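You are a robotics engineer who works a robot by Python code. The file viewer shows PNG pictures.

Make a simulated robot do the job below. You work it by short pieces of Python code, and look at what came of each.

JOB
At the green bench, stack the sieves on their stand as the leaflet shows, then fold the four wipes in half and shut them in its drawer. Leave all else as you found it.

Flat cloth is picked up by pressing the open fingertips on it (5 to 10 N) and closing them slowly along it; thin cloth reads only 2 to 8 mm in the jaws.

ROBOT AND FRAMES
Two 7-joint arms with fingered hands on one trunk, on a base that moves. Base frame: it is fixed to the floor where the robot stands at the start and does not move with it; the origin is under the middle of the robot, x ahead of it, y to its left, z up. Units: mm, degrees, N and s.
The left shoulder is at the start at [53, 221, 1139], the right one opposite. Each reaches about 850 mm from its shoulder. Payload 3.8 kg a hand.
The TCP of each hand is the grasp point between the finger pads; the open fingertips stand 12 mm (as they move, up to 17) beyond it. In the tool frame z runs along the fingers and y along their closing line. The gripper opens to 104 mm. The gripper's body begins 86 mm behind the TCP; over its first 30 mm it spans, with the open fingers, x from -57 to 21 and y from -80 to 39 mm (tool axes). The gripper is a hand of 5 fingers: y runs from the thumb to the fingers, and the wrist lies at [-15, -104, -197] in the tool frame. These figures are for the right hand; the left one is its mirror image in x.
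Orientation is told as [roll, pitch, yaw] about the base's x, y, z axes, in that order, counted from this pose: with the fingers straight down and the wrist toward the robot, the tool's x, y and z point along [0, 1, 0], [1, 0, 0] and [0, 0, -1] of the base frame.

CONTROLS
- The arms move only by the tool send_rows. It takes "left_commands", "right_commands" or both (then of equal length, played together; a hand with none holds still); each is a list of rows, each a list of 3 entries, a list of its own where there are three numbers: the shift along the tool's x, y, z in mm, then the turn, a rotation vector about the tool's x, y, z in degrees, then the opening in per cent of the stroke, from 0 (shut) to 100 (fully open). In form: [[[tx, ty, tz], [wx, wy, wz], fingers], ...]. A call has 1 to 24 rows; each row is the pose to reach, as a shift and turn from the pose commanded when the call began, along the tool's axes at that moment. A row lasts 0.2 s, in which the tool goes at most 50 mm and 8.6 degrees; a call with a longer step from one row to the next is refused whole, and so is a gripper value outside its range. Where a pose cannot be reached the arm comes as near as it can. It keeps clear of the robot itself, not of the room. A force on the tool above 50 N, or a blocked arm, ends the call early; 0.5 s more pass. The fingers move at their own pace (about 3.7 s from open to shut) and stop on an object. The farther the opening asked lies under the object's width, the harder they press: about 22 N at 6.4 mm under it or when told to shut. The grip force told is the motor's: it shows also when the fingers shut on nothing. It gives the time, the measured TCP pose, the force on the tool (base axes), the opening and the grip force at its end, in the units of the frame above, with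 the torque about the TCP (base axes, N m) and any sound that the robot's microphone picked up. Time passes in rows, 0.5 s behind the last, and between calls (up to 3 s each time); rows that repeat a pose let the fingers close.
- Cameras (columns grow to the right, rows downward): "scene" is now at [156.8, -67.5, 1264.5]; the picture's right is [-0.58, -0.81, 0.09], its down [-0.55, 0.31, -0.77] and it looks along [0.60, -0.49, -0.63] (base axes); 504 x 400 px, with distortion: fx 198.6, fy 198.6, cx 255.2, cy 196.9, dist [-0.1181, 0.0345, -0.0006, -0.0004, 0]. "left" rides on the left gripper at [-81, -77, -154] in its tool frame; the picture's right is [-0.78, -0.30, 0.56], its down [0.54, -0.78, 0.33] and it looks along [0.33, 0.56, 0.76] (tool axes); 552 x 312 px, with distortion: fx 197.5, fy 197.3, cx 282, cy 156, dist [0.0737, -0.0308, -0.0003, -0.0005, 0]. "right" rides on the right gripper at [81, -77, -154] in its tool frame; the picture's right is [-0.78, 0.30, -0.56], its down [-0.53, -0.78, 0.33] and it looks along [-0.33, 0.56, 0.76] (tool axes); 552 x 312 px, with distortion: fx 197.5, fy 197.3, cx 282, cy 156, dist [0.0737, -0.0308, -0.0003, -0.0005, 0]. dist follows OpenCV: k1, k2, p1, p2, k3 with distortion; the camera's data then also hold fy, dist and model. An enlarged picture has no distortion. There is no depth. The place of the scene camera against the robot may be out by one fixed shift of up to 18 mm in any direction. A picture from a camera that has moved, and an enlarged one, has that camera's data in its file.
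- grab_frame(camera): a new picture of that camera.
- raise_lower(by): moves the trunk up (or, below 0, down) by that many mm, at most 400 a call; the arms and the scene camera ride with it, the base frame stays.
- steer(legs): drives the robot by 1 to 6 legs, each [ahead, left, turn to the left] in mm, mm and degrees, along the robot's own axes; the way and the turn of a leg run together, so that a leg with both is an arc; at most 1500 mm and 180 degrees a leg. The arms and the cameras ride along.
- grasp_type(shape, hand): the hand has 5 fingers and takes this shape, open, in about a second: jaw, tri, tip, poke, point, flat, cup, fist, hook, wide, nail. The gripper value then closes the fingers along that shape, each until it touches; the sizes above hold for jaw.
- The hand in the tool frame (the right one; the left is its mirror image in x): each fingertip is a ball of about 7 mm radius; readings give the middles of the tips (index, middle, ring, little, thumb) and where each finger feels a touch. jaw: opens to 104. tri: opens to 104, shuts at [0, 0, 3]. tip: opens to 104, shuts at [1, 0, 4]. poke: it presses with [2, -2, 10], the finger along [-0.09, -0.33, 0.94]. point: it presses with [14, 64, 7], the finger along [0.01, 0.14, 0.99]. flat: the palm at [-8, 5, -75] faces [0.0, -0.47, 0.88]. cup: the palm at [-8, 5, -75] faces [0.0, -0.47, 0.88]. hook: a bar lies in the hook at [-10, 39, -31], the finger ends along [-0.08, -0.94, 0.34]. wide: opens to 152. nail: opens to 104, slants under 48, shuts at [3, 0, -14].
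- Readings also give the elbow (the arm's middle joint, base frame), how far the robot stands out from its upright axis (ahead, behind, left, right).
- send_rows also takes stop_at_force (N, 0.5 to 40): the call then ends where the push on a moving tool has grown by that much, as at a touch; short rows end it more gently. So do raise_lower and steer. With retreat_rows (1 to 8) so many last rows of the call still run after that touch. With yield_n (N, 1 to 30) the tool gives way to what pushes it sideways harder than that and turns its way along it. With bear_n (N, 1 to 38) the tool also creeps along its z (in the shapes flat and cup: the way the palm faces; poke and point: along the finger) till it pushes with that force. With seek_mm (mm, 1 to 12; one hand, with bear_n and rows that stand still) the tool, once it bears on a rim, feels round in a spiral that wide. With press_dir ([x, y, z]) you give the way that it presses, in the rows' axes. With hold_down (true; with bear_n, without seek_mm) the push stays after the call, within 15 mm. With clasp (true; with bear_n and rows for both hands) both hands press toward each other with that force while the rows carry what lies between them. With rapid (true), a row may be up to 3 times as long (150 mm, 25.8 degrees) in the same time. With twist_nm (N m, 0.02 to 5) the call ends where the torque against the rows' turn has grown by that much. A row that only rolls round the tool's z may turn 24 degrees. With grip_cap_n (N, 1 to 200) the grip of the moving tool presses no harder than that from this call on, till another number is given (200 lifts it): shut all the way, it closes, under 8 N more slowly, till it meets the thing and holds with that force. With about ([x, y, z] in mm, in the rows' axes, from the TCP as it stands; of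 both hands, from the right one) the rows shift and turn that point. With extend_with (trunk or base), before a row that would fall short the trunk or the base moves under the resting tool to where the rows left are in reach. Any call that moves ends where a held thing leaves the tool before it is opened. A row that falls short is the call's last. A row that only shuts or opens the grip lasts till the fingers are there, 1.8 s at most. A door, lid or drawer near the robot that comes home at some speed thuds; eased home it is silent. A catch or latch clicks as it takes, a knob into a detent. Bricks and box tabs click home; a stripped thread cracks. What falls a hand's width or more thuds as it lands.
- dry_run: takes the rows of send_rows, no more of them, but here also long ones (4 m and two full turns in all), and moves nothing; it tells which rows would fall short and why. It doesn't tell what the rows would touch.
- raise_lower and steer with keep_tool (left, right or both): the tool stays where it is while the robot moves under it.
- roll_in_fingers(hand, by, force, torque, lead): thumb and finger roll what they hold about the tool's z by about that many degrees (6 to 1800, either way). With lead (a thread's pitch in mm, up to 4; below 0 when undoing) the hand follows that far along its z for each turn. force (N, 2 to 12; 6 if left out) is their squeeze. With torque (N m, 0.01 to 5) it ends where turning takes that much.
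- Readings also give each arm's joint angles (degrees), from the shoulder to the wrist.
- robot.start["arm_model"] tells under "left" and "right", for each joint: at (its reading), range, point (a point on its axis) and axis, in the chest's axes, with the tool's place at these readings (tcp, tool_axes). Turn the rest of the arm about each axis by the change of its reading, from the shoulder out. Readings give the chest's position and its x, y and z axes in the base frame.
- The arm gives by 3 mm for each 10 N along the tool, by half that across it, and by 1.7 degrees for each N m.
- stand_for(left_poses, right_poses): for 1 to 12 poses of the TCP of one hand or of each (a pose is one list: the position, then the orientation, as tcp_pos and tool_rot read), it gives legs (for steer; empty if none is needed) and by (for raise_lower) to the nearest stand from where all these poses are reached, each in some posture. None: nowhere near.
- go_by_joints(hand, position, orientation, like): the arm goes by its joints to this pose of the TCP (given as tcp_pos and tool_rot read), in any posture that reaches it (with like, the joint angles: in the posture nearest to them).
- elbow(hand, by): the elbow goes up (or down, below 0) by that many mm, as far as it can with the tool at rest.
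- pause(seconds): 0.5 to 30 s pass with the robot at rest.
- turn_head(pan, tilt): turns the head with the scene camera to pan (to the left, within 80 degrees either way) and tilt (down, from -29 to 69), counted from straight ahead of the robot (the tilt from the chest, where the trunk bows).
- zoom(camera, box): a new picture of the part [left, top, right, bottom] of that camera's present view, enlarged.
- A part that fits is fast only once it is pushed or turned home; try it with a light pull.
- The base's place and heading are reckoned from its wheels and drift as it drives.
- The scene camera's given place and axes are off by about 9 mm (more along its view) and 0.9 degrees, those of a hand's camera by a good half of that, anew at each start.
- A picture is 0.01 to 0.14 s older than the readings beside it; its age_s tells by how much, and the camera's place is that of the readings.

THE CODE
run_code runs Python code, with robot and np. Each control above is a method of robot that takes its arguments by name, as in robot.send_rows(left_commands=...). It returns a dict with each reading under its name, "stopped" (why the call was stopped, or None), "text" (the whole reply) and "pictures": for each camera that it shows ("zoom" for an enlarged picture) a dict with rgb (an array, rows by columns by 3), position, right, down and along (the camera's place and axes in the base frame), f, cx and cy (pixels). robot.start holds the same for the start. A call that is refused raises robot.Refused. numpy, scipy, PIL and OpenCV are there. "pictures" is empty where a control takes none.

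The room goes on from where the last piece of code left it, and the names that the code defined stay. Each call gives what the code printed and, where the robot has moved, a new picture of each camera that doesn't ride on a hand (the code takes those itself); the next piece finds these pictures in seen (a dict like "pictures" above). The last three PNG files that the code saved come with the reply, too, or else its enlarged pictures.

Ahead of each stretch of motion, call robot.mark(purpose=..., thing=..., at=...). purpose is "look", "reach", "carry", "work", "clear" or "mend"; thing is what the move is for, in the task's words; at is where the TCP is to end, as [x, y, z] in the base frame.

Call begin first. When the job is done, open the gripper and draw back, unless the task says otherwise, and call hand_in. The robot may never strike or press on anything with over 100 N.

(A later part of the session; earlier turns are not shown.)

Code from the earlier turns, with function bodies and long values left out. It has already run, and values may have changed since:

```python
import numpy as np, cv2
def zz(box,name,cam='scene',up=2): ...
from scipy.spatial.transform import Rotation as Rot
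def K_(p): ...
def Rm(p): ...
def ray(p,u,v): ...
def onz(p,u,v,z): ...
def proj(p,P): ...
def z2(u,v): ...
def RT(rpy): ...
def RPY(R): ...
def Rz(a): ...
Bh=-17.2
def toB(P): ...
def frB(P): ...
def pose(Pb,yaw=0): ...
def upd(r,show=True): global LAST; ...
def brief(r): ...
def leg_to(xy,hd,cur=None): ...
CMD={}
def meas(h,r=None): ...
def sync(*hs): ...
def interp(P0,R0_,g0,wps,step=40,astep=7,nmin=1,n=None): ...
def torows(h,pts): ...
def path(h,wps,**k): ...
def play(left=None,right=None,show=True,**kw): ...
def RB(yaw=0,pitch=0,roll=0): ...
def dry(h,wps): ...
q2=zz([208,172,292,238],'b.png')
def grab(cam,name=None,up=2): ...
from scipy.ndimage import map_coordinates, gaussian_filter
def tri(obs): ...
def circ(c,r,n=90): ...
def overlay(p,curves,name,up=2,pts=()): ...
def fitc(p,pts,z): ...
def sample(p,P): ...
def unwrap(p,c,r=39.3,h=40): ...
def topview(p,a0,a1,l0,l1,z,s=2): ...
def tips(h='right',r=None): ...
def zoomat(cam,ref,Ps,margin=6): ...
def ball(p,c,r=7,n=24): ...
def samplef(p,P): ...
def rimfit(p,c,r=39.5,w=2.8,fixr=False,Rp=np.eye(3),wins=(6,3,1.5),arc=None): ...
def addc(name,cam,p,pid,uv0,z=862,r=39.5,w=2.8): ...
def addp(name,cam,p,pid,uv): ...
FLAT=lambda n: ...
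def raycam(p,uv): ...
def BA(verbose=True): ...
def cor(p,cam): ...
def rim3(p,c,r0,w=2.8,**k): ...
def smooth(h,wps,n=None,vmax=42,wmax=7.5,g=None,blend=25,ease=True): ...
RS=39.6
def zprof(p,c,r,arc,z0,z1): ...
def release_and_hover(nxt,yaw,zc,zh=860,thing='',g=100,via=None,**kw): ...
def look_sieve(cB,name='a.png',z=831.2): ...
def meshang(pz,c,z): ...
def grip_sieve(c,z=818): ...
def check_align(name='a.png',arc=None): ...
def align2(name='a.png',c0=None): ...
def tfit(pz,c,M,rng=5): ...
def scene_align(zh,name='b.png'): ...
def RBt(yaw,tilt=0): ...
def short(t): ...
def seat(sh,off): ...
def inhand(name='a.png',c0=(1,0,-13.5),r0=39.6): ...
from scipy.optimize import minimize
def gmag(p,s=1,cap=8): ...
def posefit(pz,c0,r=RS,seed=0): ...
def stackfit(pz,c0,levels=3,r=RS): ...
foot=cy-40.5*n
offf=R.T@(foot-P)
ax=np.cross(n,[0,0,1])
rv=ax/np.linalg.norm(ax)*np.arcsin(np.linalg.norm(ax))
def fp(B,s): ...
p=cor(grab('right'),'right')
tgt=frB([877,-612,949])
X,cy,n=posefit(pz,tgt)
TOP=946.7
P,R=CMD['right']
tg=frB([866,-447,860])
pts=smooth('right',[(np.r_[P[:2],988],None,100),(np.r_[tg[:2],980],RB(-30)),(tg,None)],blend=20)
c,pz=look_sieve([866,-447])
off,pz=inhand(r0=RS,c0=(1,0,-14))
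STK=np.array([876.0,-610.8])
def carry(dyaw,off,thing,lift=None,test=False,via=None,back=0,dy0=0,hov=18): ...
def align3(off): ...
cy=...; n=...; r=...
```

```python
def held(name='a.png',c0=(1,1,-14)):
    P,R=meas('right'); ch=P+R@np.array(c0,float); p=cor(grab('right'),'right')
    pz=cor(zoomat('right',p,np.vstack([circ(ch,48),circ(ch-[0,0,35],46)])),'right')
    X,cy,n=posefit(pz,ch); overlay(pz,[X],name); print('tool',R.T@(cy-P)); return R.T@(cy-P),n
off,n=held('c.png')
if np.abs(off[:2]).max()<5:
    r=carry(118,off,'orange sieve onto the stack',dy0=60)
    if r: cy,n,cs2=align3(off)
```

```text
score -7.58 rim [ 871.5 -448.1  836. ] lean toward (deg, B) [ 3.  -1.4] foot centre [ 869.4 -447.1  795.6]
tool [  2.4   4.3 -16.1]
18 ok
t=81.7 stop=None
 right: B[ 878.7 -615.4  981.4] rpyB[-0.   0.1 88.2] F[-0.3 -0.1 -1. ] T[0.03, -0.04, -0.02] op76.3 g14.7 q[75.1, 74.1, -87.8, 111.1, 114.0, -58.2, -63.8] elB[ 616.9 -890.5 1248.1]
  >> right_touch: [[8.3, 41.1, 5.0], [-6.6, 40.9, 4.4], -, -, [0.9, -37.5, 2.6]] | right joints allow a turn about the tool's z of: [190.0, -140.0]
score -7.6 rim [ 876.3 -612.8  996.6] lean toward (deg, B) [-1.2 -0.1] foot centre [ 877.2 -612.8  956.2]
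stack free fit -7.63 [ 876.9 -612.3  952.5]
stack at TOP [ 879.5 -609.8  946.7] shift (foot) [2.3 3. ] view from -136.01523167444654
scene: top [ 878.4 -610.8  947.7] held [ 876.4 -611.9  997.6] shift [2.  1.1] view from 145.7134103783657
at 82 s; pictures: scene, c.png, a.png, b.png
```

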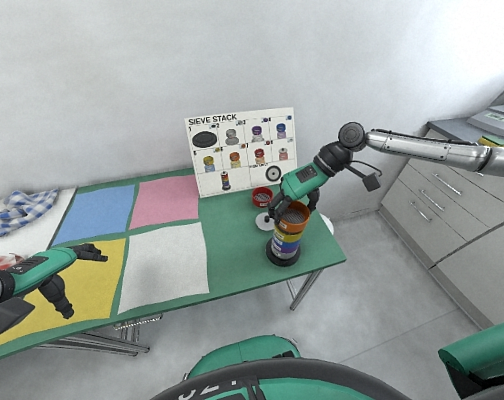

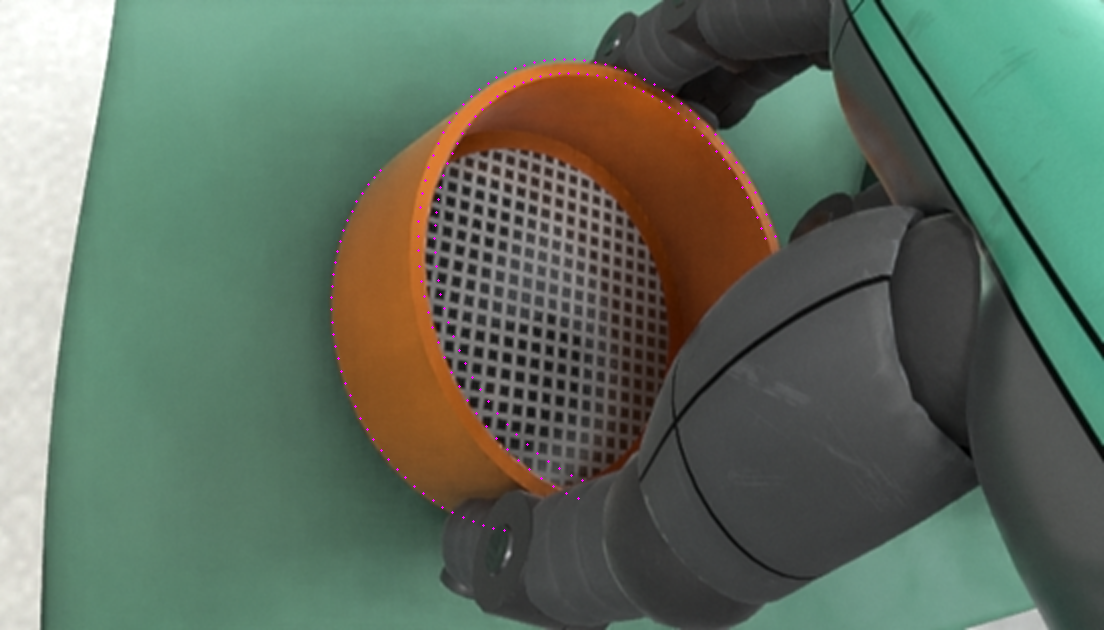

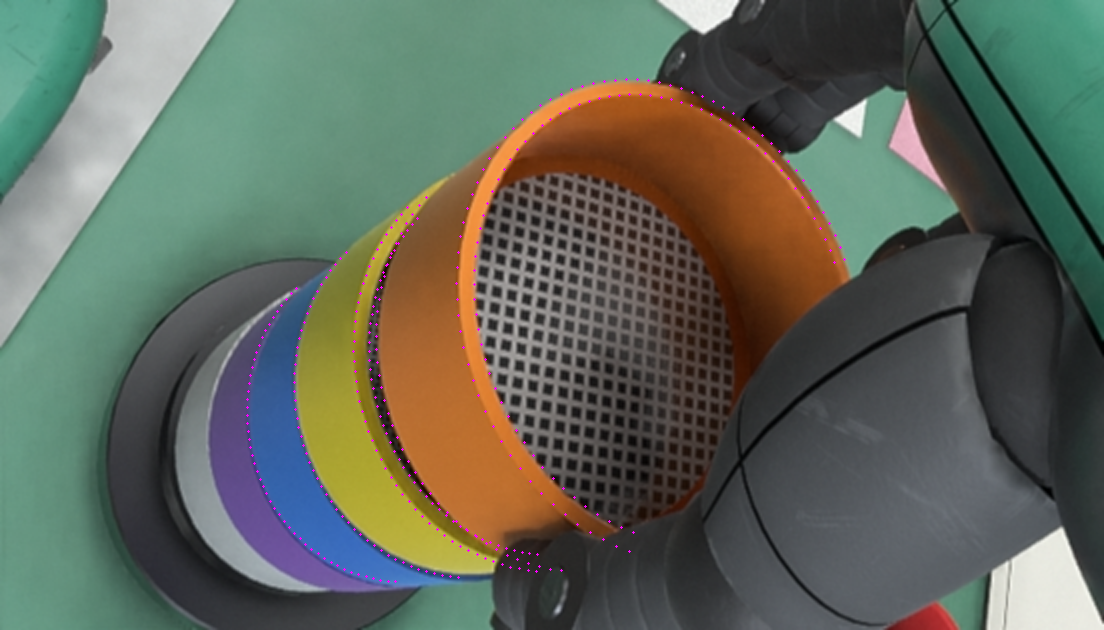

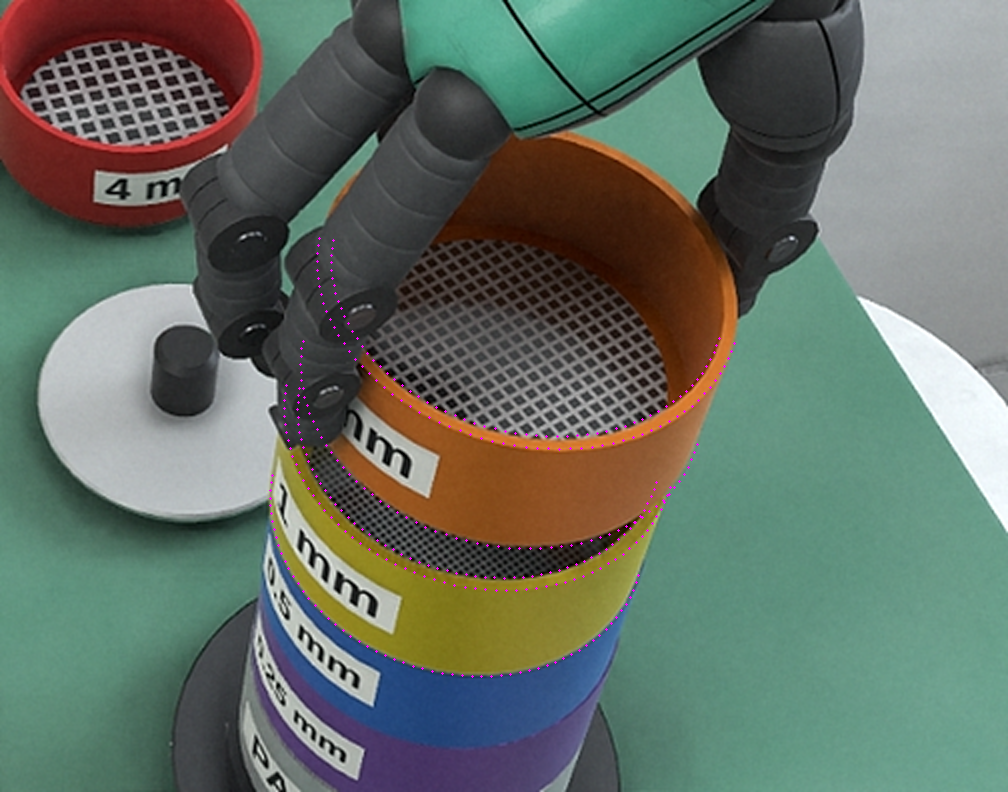

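```python
def seat2(shB,drop,f=4):
    P,R=CMD['right']; P=P+frB([shB[0],shB[1],0])
    pts=path('right',[(P-[0,0,1.5],None,None,8),(P-[0,0,drop+8],None,None,2.5)])
    r=play(right=pts,stop_at_force=f)
    o,n=held('a.png'); return o,n
o,n=seat2((1.3,1.7),15)
sg=zz([250,180,330,270],'b.png')
```

```text
t=84.2 stop=stopped in row 10 (right hand): the force on the tool changed by as much as was asked; the commanded pose now lies on the row's line, as far along as the tool got
 right: B[ 879.7 -613.4  965.4] rpyB[ 0.   0.2 88.2] F[-0.1 -0.3  1.1] T[0.03, 0.03, 0.01] op76.6 g14.9 q[73.3, 73.0, -88.2, 110.0, 113.1, -56.6, -64.6] elB[ 621.6 -888.  1242.8]
  >> right_touch: [[7.6, 41.0, 4.6], [-6.8, 41.1, 3.6], -, -, [1.2, -38.4, 2.9]] | right joints allow a turn about the tool's z of: [190.0, -140.0] | stopped in row 10 (right hand): the force on the tool changed by as much as was asked; the commanded pose now lies on the row's line, as far along as the tool got
score -7.68 rim [ 878.5 -610.2  979.8] lean toward (deg, B) [ 0.4 -0.3] foot centre [ 878.2 -610.   939.3]
tool [  1.3   3.  -14.4]
at 84 s; pictures: scene, a.png, b.png
```

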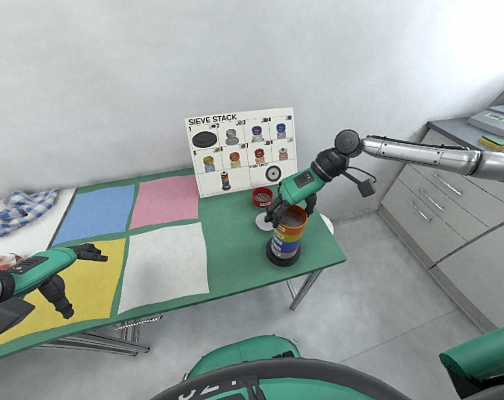

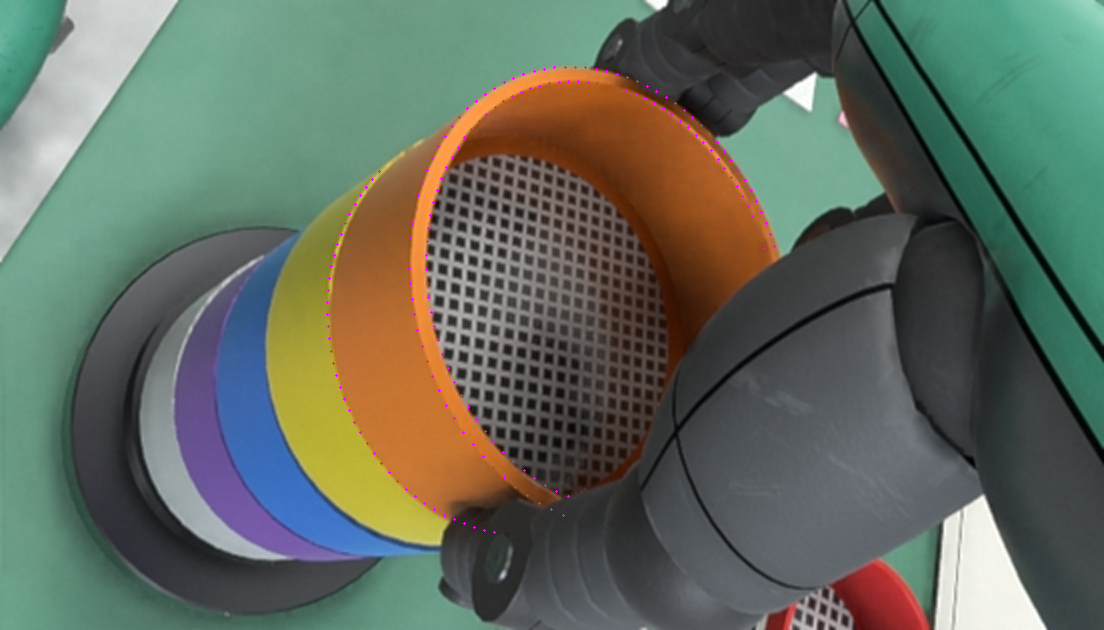

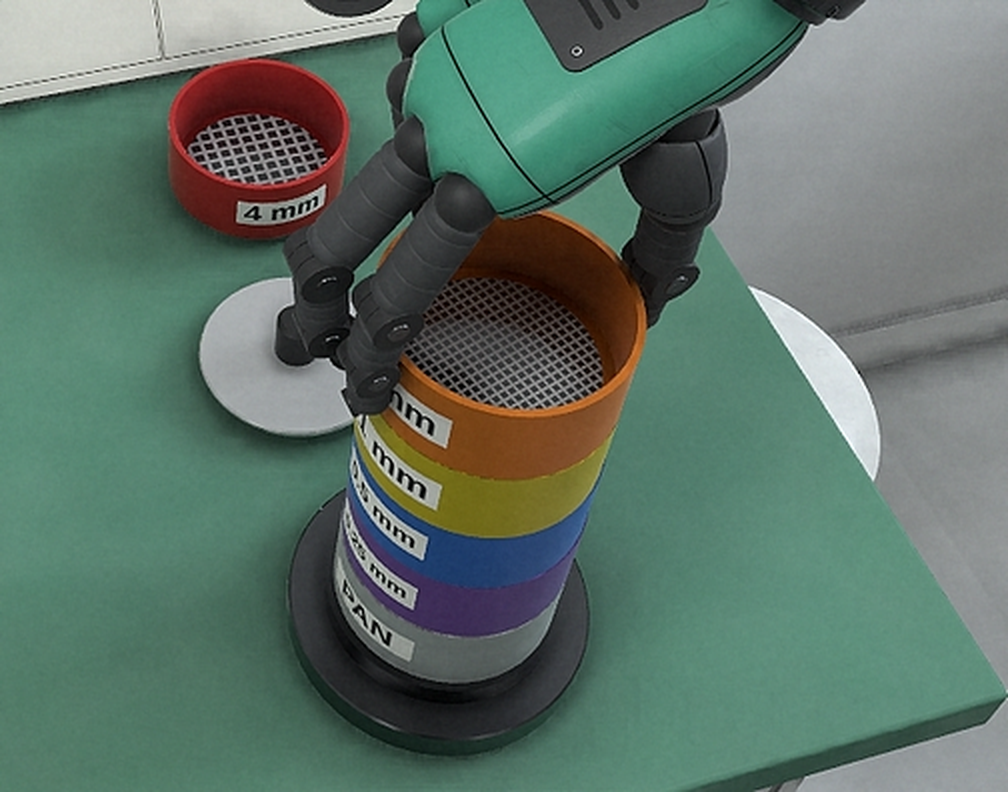

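```python
TOP=979.5; STK=np.array([877.8,-611])
P,R=CMD['right']
robot.mark(purpose='clear',thing='let go of the orange sieve',at=np.r_[P[:2],1020].tolist())
play(right=[(P,R,88)],show=False)
tg=frB([1098,-614,860])
robot.mark(purpose='reach',thing='red sieve',at=np.r_[tg[:2],818].tolist())
pts=smooth('right',[(np.r_[P[:2],1022],None,100),(frB([975,-614,1018]),RBt(84,6)),(np.r_[tg[:2],905],RBt(80,13)),(tg,None)],blend=20); print(short(dry('right',pts+[(tg-[0,0,45],pts[-1][1],100)])))
r=play(right=pts)
c,pz=look_sieve([1098,-614]); print(meshang(pz,c,800))
sg=zz([230,130,350,280],'b.png')
```

```text
ok
t=88.1 stop=None
 right: B[1098.  -614.9  859.4] rpyB[-12.8   0.   80. ] F[ 0.4 -0.2 -0.2] T[0.04, 0.05, 0.03] op100.1 g0.1 q[65.8, 35.1, -82.2, 50.0, 116.5, -49.8, -89.4] elB[ 745.8 -762.5 1169. ]
  >> right joints allow a turn about the tool's z of: [30.0, -20.0]
z fixed [1099.2 -613.6  831.2] 40.0 0.92 r fixed [1097.9 -614.2  832.9] 0.92
[(0.0, np.float64(3.05), 99078), (0.0, np.float64(6.1), 98706), (0.0, np.float64(6.1), 98331), (88.6, np.float64(3.05), 93258)]
at 88 s; pictures: scene, a.png, b.png
```

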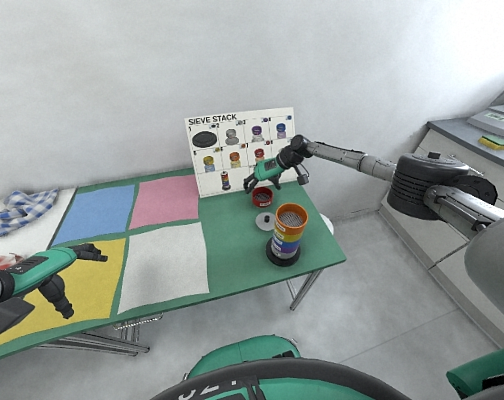

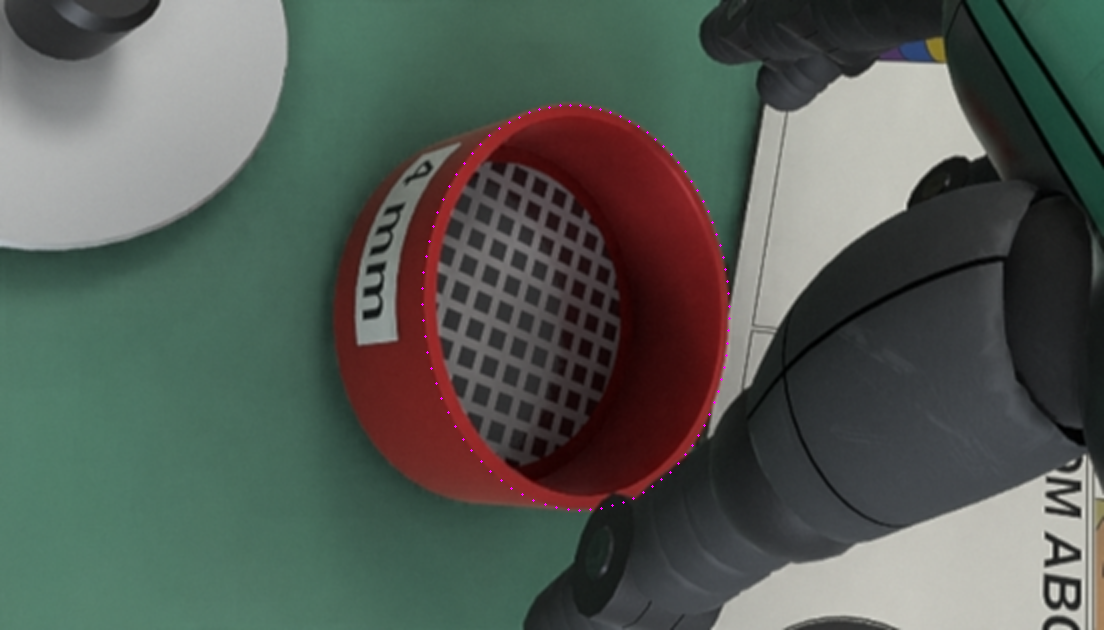

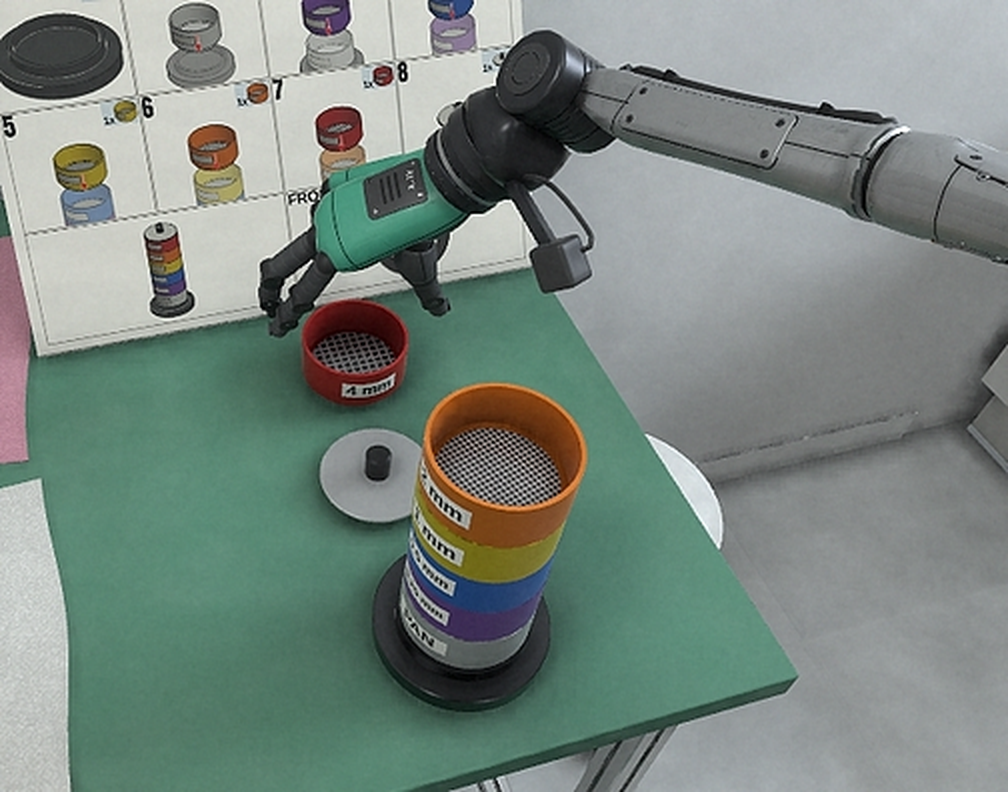

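```python
r=grip_sieve(frB([1098.3,-614,832]),z=819)
off,n=held('c.png',c0=(-2,1,-13))
if 70<r['right_opening']<82 and np.abs(off[:2]).max()<6:
    r=carry(-74.5,off,'red sieve onto the stack',lift=905,back=5,via=[(frB([1000,-613,1030]),RBt(42,13))])
    if r: cy,n,cs2=align3(off)
```

```text
t=90.6 stop=None
 right: B[1099.4 -614.9  818.4] rpyB[-12.8   0.   80. ] F[ 0.2  0.2 -0.3] T[0.01, 0.01, 0.01] op86.4 g15.1 q[61.9, 28.6, -79.2, 38.5, 117.8, -50.2, -97.3] elB[ 752.6 -733.2 1148. ]
  >> left_mean force: [0.16, 0.45, 0.29] | right_mean force: [0.15, -0.03, -0.16] | right_touch: [[8.9, 41.6, 4.1], [-7.0, 40.7, 2.7], -, -, [0.6, -37.7, -15.2]] | right joints allow a turn about the tool's z of: [30.0, -10.0]
score -7.31 rim [1097.4 -611.2  832.2] lean toward (deg, B) [1.  2.6] foot centre [1096.7 -613.   791.8]
tool [ -0.5   3.3 -14. ]
at 91 s; pictures: scene, c.png
```

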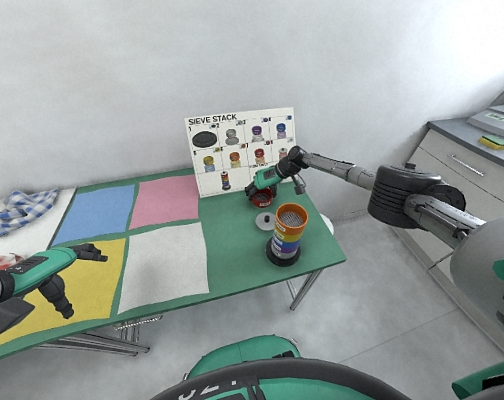

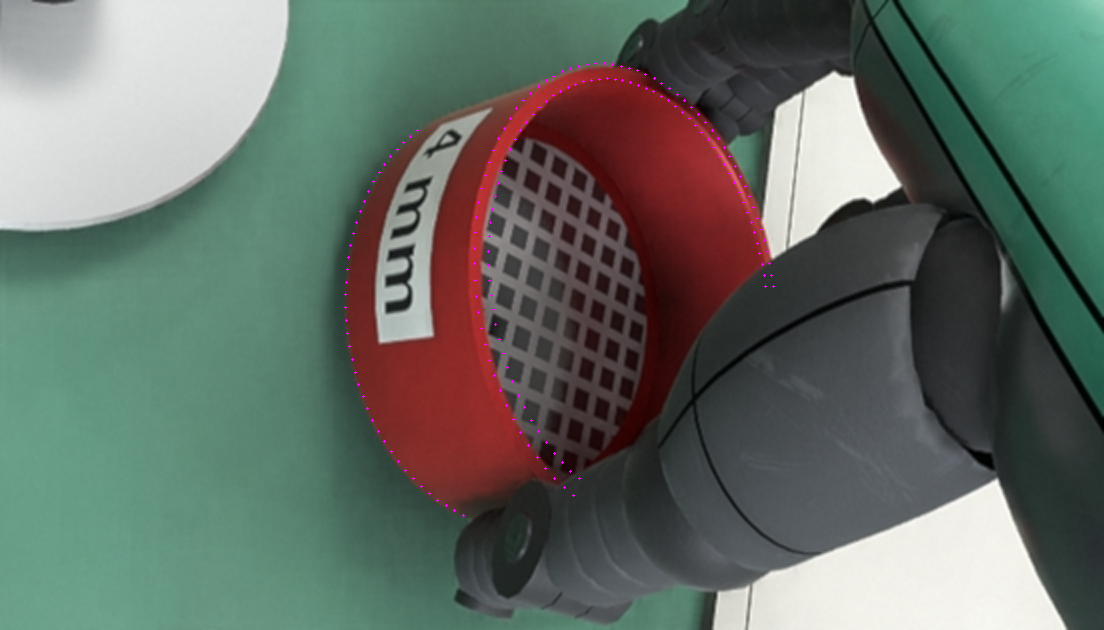

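```python
print(r['right_fingertips'])
P,R=CMD['right']
robot.mark(purpose='carry',thing='red sieve onto the stack',at=frB([*STK,998]).tolist())
r=play(right=smooth('right',[(P+[0,0,22],None)],n=3,blend=1))
print(r['right_fingertips'])
off,n=held('c.png',c0=(-1,3,-14))
```

```text
[[9.2, 46.5, 5.3], [-9.1, 44.7, 3.9], [-24.0, -7.0, -61.7], [-36.0, -8.5, -67.6], [0.4, -43.9, 5.3]]
t=91.5 stop=None
 right: B[1098.4 -614.9  839.8] rpyB[-12.8   0.   80. ] F[ 0.2  0.1 -0.6] T[-0.02, 0.04, 0.02] op86.4 g15.6 q[63.4, 32.4, -79.8, 45.3, 115.9, -50.0, -92.5] elB[ 747.5 -750.5 1157.1]
  >> right_touch: [[9.4, 41.7, 2.9], [-7.0, 41.0, 3.0], -, -, [1.2, -38.7, -14.8]] | right joints allow a turn about the tool's z of: [30.0, -20.0]
[[9.2, 46.5, 5.3], [-9.1, 44.7, 3.9], [-24.8, -4.8, -64.8], [-37.4, -6.3, -69.9], [0.4, -43.9, 5.3]]
score -7.43 rim [1097.  -610.8  852.9] lean toward (deg, B) [0.7 2.6] foot centre [1096.5 -612.6  812.5]
tool [ -0.8   3.7 -13.3]
at 92 s; pictures: scene, c.png
```

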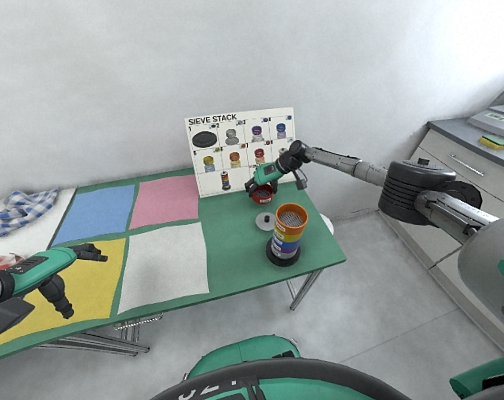

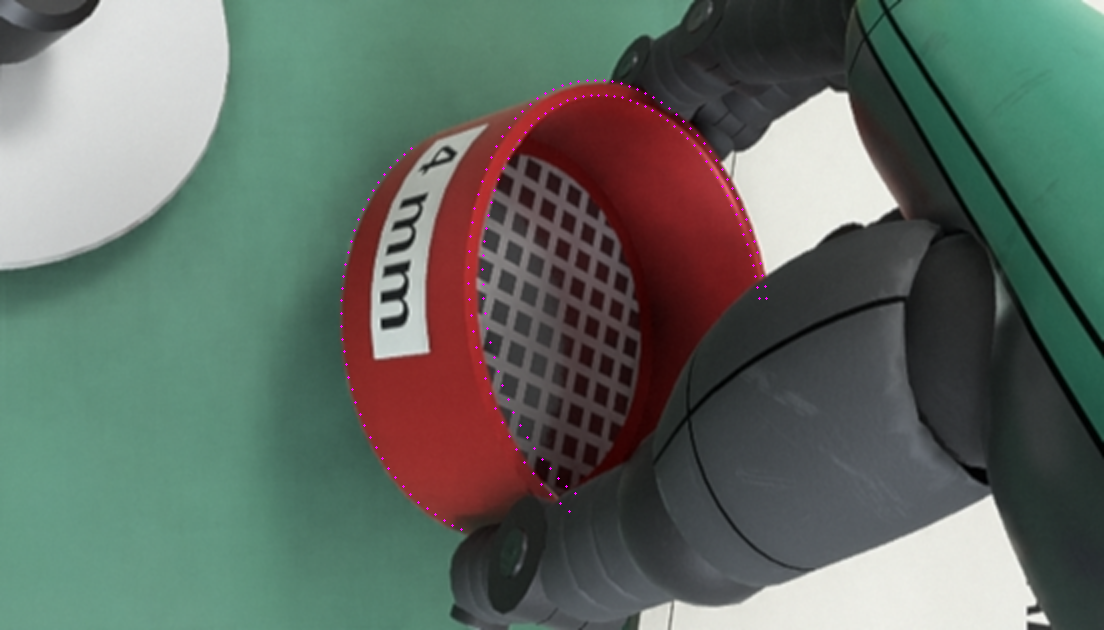

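```python
off=np.array([-1,2.6,-14])
r=carry(-74.5,off,'red sieve onto the stack',lift=915,back=5,via=[(frB([1000,-613,1030]),RBt(42,13))])
if r: cy,n,cs2=align3(off)
```

```text
14 ok
t=94.7 stop=None
 right: B[ 875.2 -613.6 1015.1] rpyB[-13.    0.2   5.5] F[-0.3 -0.4 -0.7] T[0.04, -0.02, 0.03] op86.8 g15.1 q[83.4, 72.6, -96.3, 141.6, 38.2, -78.7, 65.7] elB[ 627.4 -887.2 1257. ]
  >> right_touch: [[8.9, 41.6, 3.4], [-6.9, 40.8, 4.4], -, -, [0.0, -38.0, -15.2]] | right joints allow a turn about the tool's z of: [100.0, -240.0]
score -7.19 rim [ 878.  -610.8 1030.8] lean toward (deg, B) [ 3.6 -2.6] foot centre [ 875.4 -608.9  990.4]
stack free fit -7.89 [ 880.4 -612.9  981.1]
stack at TOP [ 881.3 -613.9  979.5] shift (foot) [ 5.9 -4.9] view from 131.61222478240143
scene: top [ 879.2 -611.8  980.5] held [ 879.7 -612.7 1031.8] shift [-0.5  0.9] view from 145.87100583318627
at 95 s; pictures: scene, a.png, b.png
```

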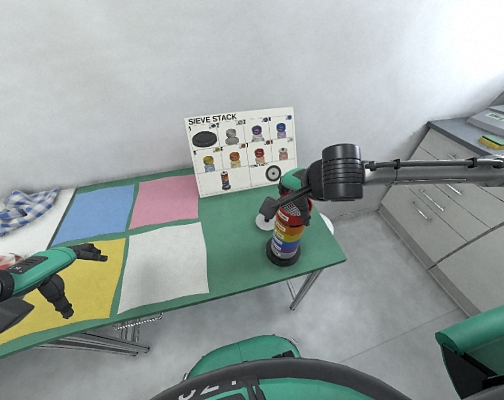

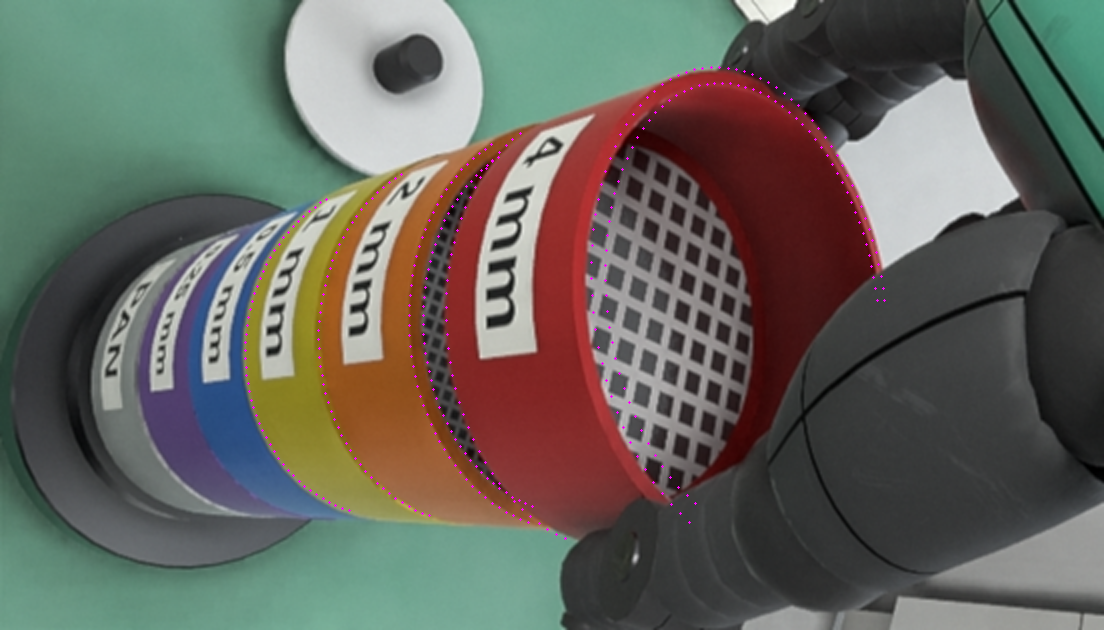

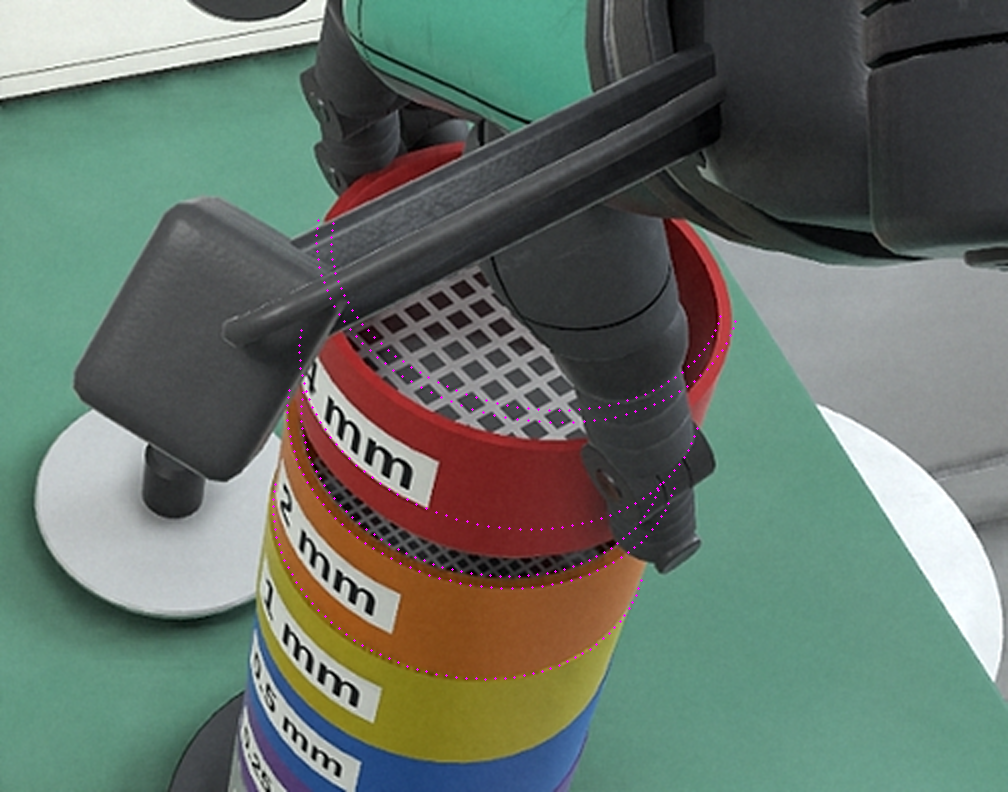

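```python
def gimg(p,s):
    im=p['rgb'].astype(np.float32); return np.stack([np.stack([gaussian_filter(im[...,i],s,order=o) for o in ((0,1),(1,0))],-1) for i in range(3)],-2).reshape(im.shape[0],im.shape[1],6)
def arcs(specs):
    M=[];T_=[]
    for r,z,a0,a1,n in specs:
        t=np.radians(np.linspace(a0,a1,n)+Bh); M.append(np.c_[r*np.cos(t),r*np.sin(t),z+0*t]); T_.append(np.c_[-np.sin(t),np.cos(t),0*t])
    return np.vstack(M),np.vstack(T_)
def pj(p,X):
    c=(X-p['position'])@np.array([p['right'],p['down'],p['along']]).T; return c[:,:2]/c[:,2:]*p['f']+[p['cx'],p['cy']]
def escore(p,G,X,T_,cap):
    uv=pj(p,X); t=pj(p,X+T_*0.5)-uv; t/=np.linalg.norm(t,axis=1)[:,None]
    g=np.stack([map_coordinates(G[...,i],[uv[:,1],uv[:,0]],order=1) for i in range(6)],1).reshape(-1,3,2)
    gn=np.linalg.norm(g[...,0]*-t[:,None,1]+g[...,1]*t[:,None,0],axis=1)
    return np.log1p(gn/cap).mean()
def efit(p,c0,M,T_,tilt=True,ns=16,sp=2.0):
    Gs=[gimg(p,s) for s in (1.6,0.8)]; rng=np.random.default_rng(1); k=5 if tilt else 3
    def XX(x):
        E=Rot.from_rotvec(np.radians([x[3],x[4],0])).as_matrix() if tilt else np.eye(3); return c0+x[:3]+M@E.T,T_@E.T,E[:,2]
    res=[]
    for i in range(ns):
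        x=(rng.normal(size=5)*[sp,sp,sp,1.5,1.5])[:k]
        for G in Gs:
            s=minimize(lambda x:-escore(p,G,*XX(x)[:2],1.5),x,method='Nelder-Mead',options=dict(initial_simplex=x+np.vstack([np.zeros(k),0.8*np.eye(k)]),xatol=0.03,fatol=1e-4)); x=s.x
        res.append((s.fun,x))
    res.sort(key=lambda z:z[0])
    for f_,x in res[:3]: print('  ',round(f_,3),toB(c0+x[:3]),np.degrees(toB(XX(x)[2])[:2]))
    X,_,n=XX(res[0][1]); return X,c0+res[0][1][:3],n
def view_az(p,c): d=toB(p['position']-c); return np.degrees(np.arctan2(d[1],d[0]))
P,R=meas('right'); ch=P+R@off; ct=frB([880,-612,981]); p=cor(grab('right'),'right')
pz=cor(zoomat('right',p,np.vstack([circ(ch,44),circ(ct-[0,0,35],42)]),2),'right'); a=view_az(pz,ch)
M,T_=arcs([(RS,0,a-180,a+50,70),(RS-2.8,0,a-180,a+50,70),(RS,-32.3,a-55,a+55,45)])
X,cy,n=efit(pz,ch,M,T_)
M,T_=arcs([(RS,0,a-50,a+50,40),(RS-2.8,0,a-45,a+45,40),(RS,-32.3,a-55,a+55,40)])
X2,cs_,_=efit(pz,ct,M,T_,tilt=False,ns=8)
overlay(pz,[X,X2],'a.png'); print('foot',toB(cy-40.3*n))
S=cor(grab('scene'),'scene'); ps=cor(zoomat('scene',S,np.vstack([circ(ch,46),circ(ct-[0,0,35],44)]),2),'scene'); a=view_az(ps,ch)
M,T_=arcs([(40.2,0,a-50,a+25,30),(37.4,0,a-50,a+25,30),(40.2,0,a+65,a+130,25),(37.4,0,a+65,a+130,25),(40.2,0,a-175,a-125,15),(40.2,-32.7,a-70,a+35,40)])
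X,cy2,n2=efit(ps,ch,M,T_,sp=3)
M,T_=arcs([(40.2,0,a-70,a+45,40),(37.4,0,a-60,a+35,40),(40.2,-32.7,a-75,a+75,40)])
X2,cs2,_=efit(ps,ct,M,T_,tilt=False,ns=8)
overlay(ps,[X,X2],'b.png'); print('foot',toB(cy2-40.8*n2))
```

```text
-2.753 [ 878.1 -611.2 1028.7] [0.9 0.1]
   -2.753 [ 878.1 -611.2 1028.6] [ 0.8 -0. ]
   -2.753 [ 878.1 -611.2 1028.6] [ 0.8 -0. ]
   -2.5 [ 878.  -609.7  987.8] [0. 0.]
   -2.5 [ 878.  -609.7  987.7] [0. 0.]
   -2.473 [ 879.6 -611.3  984. ] [0. 0.]
foot [ 877.5 -611.2  988.4]
   -2.899 [ 876.9 -611.3 1026.6] [ 0.9 -0.5]
   -2.899 [ 876.9 -611.3 1026.6] [ 0.9 -0.5]
   -2.899 [ 876.9 -611.3 1026.6] [ 0.9 -0.5]
   -2.61 [ 881.8 -613.4  975.9] [0. 0.]
   -2.61 [ 881.8 -613.4  975.9] [0. 0.]
   -2.61 [ 881.8 -613.4  975.9] [0. 0.]
foot [ 876.3 -611.   985.8]
at 95 s; pictures: a.png, b.png
```

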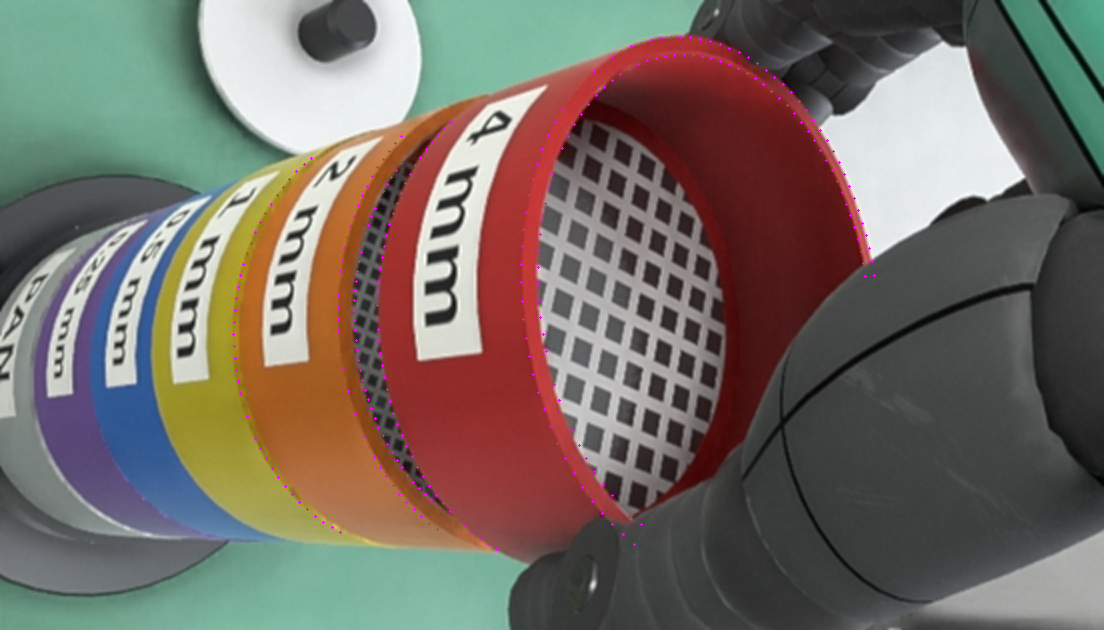

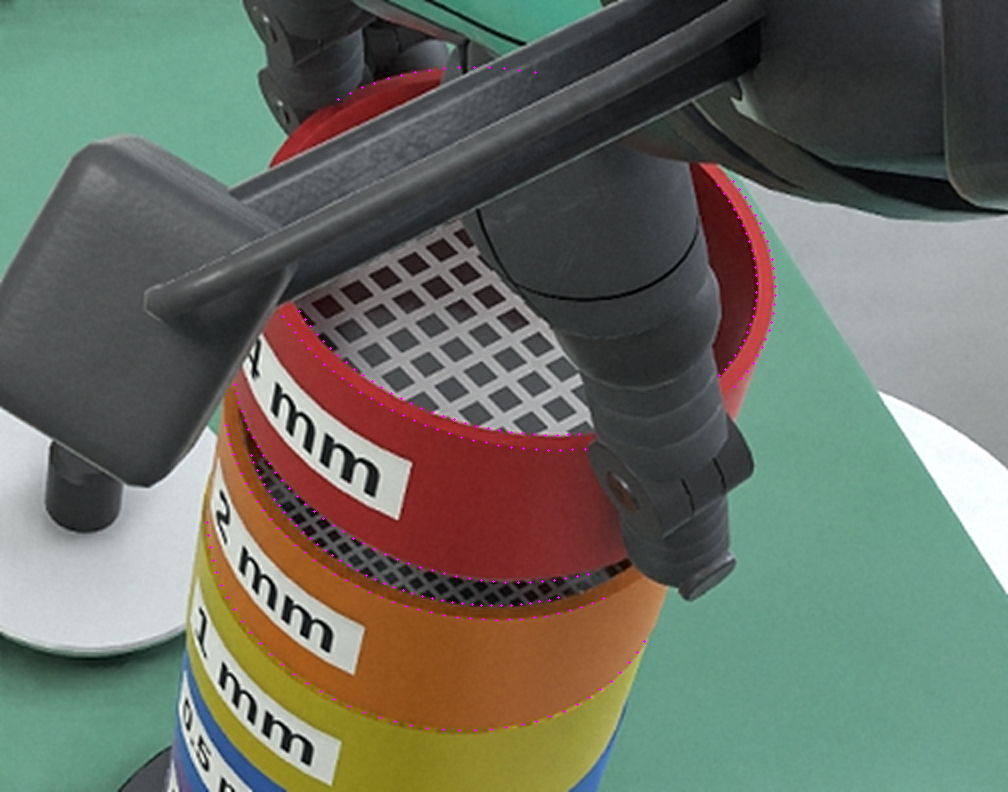

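```python
def held2(name='a.png',c0=(0,2,-14)):
    P,R=meas('right'); ch=P+R@np.array(c0,float); p=cor(grab('right'),'right')
    pz=cor(zoomat('right',p,np.vstack([circ(ch,46),circ(ch-[0,0,70],42)]),2),'right'); a=view_az(pz,ch)
    M,T_=arcs([(RS,0,a-180,a+50,70),(RS-2.8,0,a-180,a+50,70),(RS,-32.3,a-55,a+55,45)])
    X,cy,n=efit(pz,ch,M,T_); overlay(pz,[X],name); return cy,n
P,R=CMD['right']; P=P+frB([1.4,0.2,0])
r=play(right=path('right',[(P-[0,0,3],None,None,8),(P-[0,0,24],None,None,2)]),stop_at_force=3.5)
cy,n=held2()
sg=zz([250,175,330,270],'b.png')
```

```text
t=97.2 stop=stopped in row 10 (right hand): the force on the tool changed by as much as was asked; the commanded pose now lies on the row's line, as far along as the tool got
 right: B[ 877.4 -613.4 1000.3] rpyB[-13.1   0.1   5.6] F[ 1.3 -0.3 -0.2] T[-0.0, -0.02, 0.02] op82.6 g15.0 q[81.3, 71.8, -97.3, 140.4, 35.1, -77.5, 66.7] elB[ 629.  -885.7 1252. ]
  >> right_touch: [[8.7, 39.3, 4.1], [-6.3, 39.0, 3.2], -, -, [-0.1, -39.6, 3.6]] | right joints allow a turn about the tool's z of: [90.0, -240.0] | stopped in row 10 (right hand): the force on the tool changed by as much as was asked; the commanded pose now lies on the row's line, as far along as the tool got
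   -2.606 [ 879.2 -610.5 1013.9] [0.5 0.7]
   -2.606 [ 879.2 -610.5 1013.9] [0.5 0.7]
   -2.606 [ 879.2 -610.5 1013.9] [0.5 0.7]
at 97 s; pictures: scene, a.png, b.png
```

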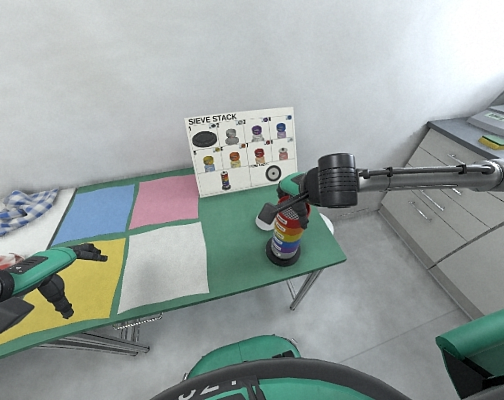

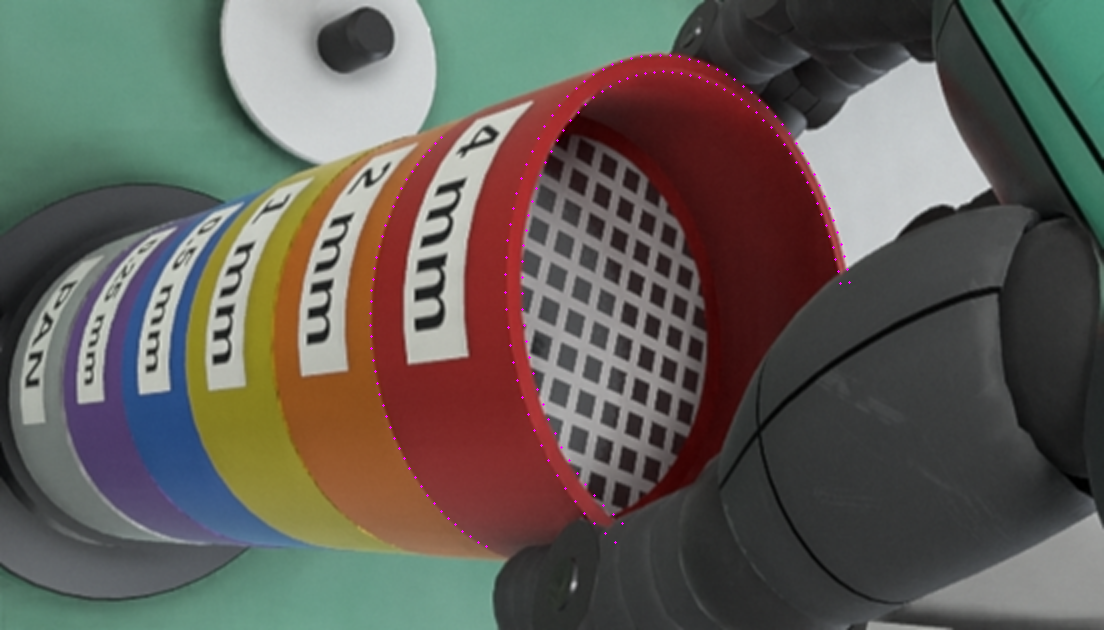

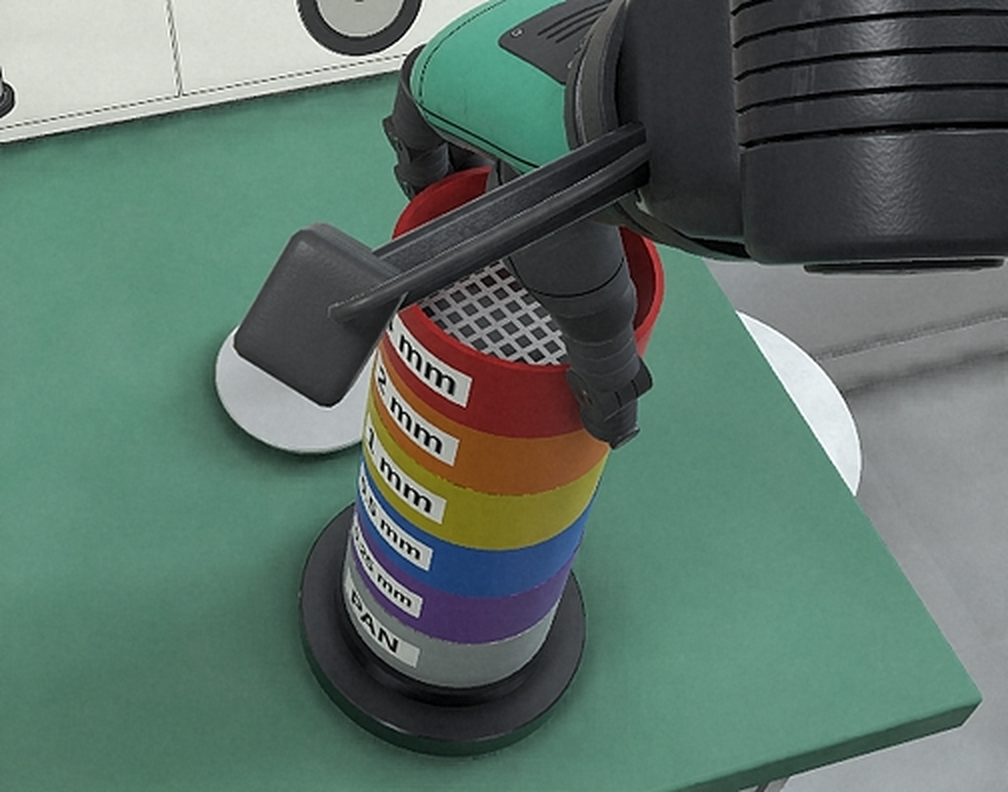

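```python
TOP=1013.0; STK=np.array([878.8,-610.6])
sq=cor(q2,'scene')
for z in (800,802,804):
    c1,r1,uv,fr=rimfit(sq,onz(sq,*z2(653,450),z),40,w=0,wins=(3,1.5,1)); print(z,toB(c1),round(r1,1),round(fr,2))
for z in (820,823,826): print(z,toB(onz(sq,*z2(655.5,403),z)),np.linalg.norm(onz(sq,*z2(626,410),z)-onz(sq,*z2(685,408),z)))
P,R=CMD['right']
tg=frB([998,-597,852])
pts=smooth('right',[(np.r_[P[:2],1055],None,100),(frB([985,-599,1052]),RB(85),45),(np.r_[tg[:2],980],RB(108)),(tg,None)],blend=20); print(len(pts),short(dry('right',pts[-22:]+[(tg-[0,0,40],pts[-1][1],45)])))
robot.mark(purpose='clear',thing='let go of the red sieve',at=np.r_[P[:2],1055].tolist())
play(right=[(P,R,92)],show=False)
robot.mark(purpose='reach',thing='knob of the sieve lid',at=np.r_[tg[:2],816].tolist())
r=play(right=pts); print(r['right_fingertips'])
p=cor(grab('right'),'right'); cl=frB([998,-597,801])
pz=cor(zoomat('right',p,np.vstack([circ(cl,48),circ(cl+[0,0,40],30)])),'right'); overlay(pz,[circ(cl,RS)],'a.png')
sg=zz([230,150,350,280],'b.png')
```

```text
800 [1002.2 -597.1  800. ] 40.4 1.0
802 [1000.6 -596.5  802. ] 40.3 1.0
804 [ 999.1 -595.9  804. ] 40.1 1.0
820 [1003.6 -597.6  820. ] 18.24997533192817
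823 [1001.2 -596.6  823. ] 18.150780217434235
826 [ 998.8 -595.7  826. ] 18.05158510294019
20 ok
t=103.3 stop=None
 right: B[ 997.6 -597.9  851.3] rpyB[  0.1   0.1 107.9] F[-0.4 -0.2 -0.2] T[0.04, -0.04, -0.03] op46.9 g0.1 q[67.6, 35.4, -88.2, 53.8, 120.0, -72.3, -102.2] elB[ 747.4 -764.1 1174.1]
  >> right joints allow a turn about the tool's z of: [60.0, -40.0]
[[9.1, 31.4, 3.6], [-9.1, 30.2, 4.0], [-25.2, -6.9, -55.5], [-37.0, -7.5, -62.0], [0.7, -31.9, 3.1]]
at 103 s; pictures: scene, a.png, b.png
```

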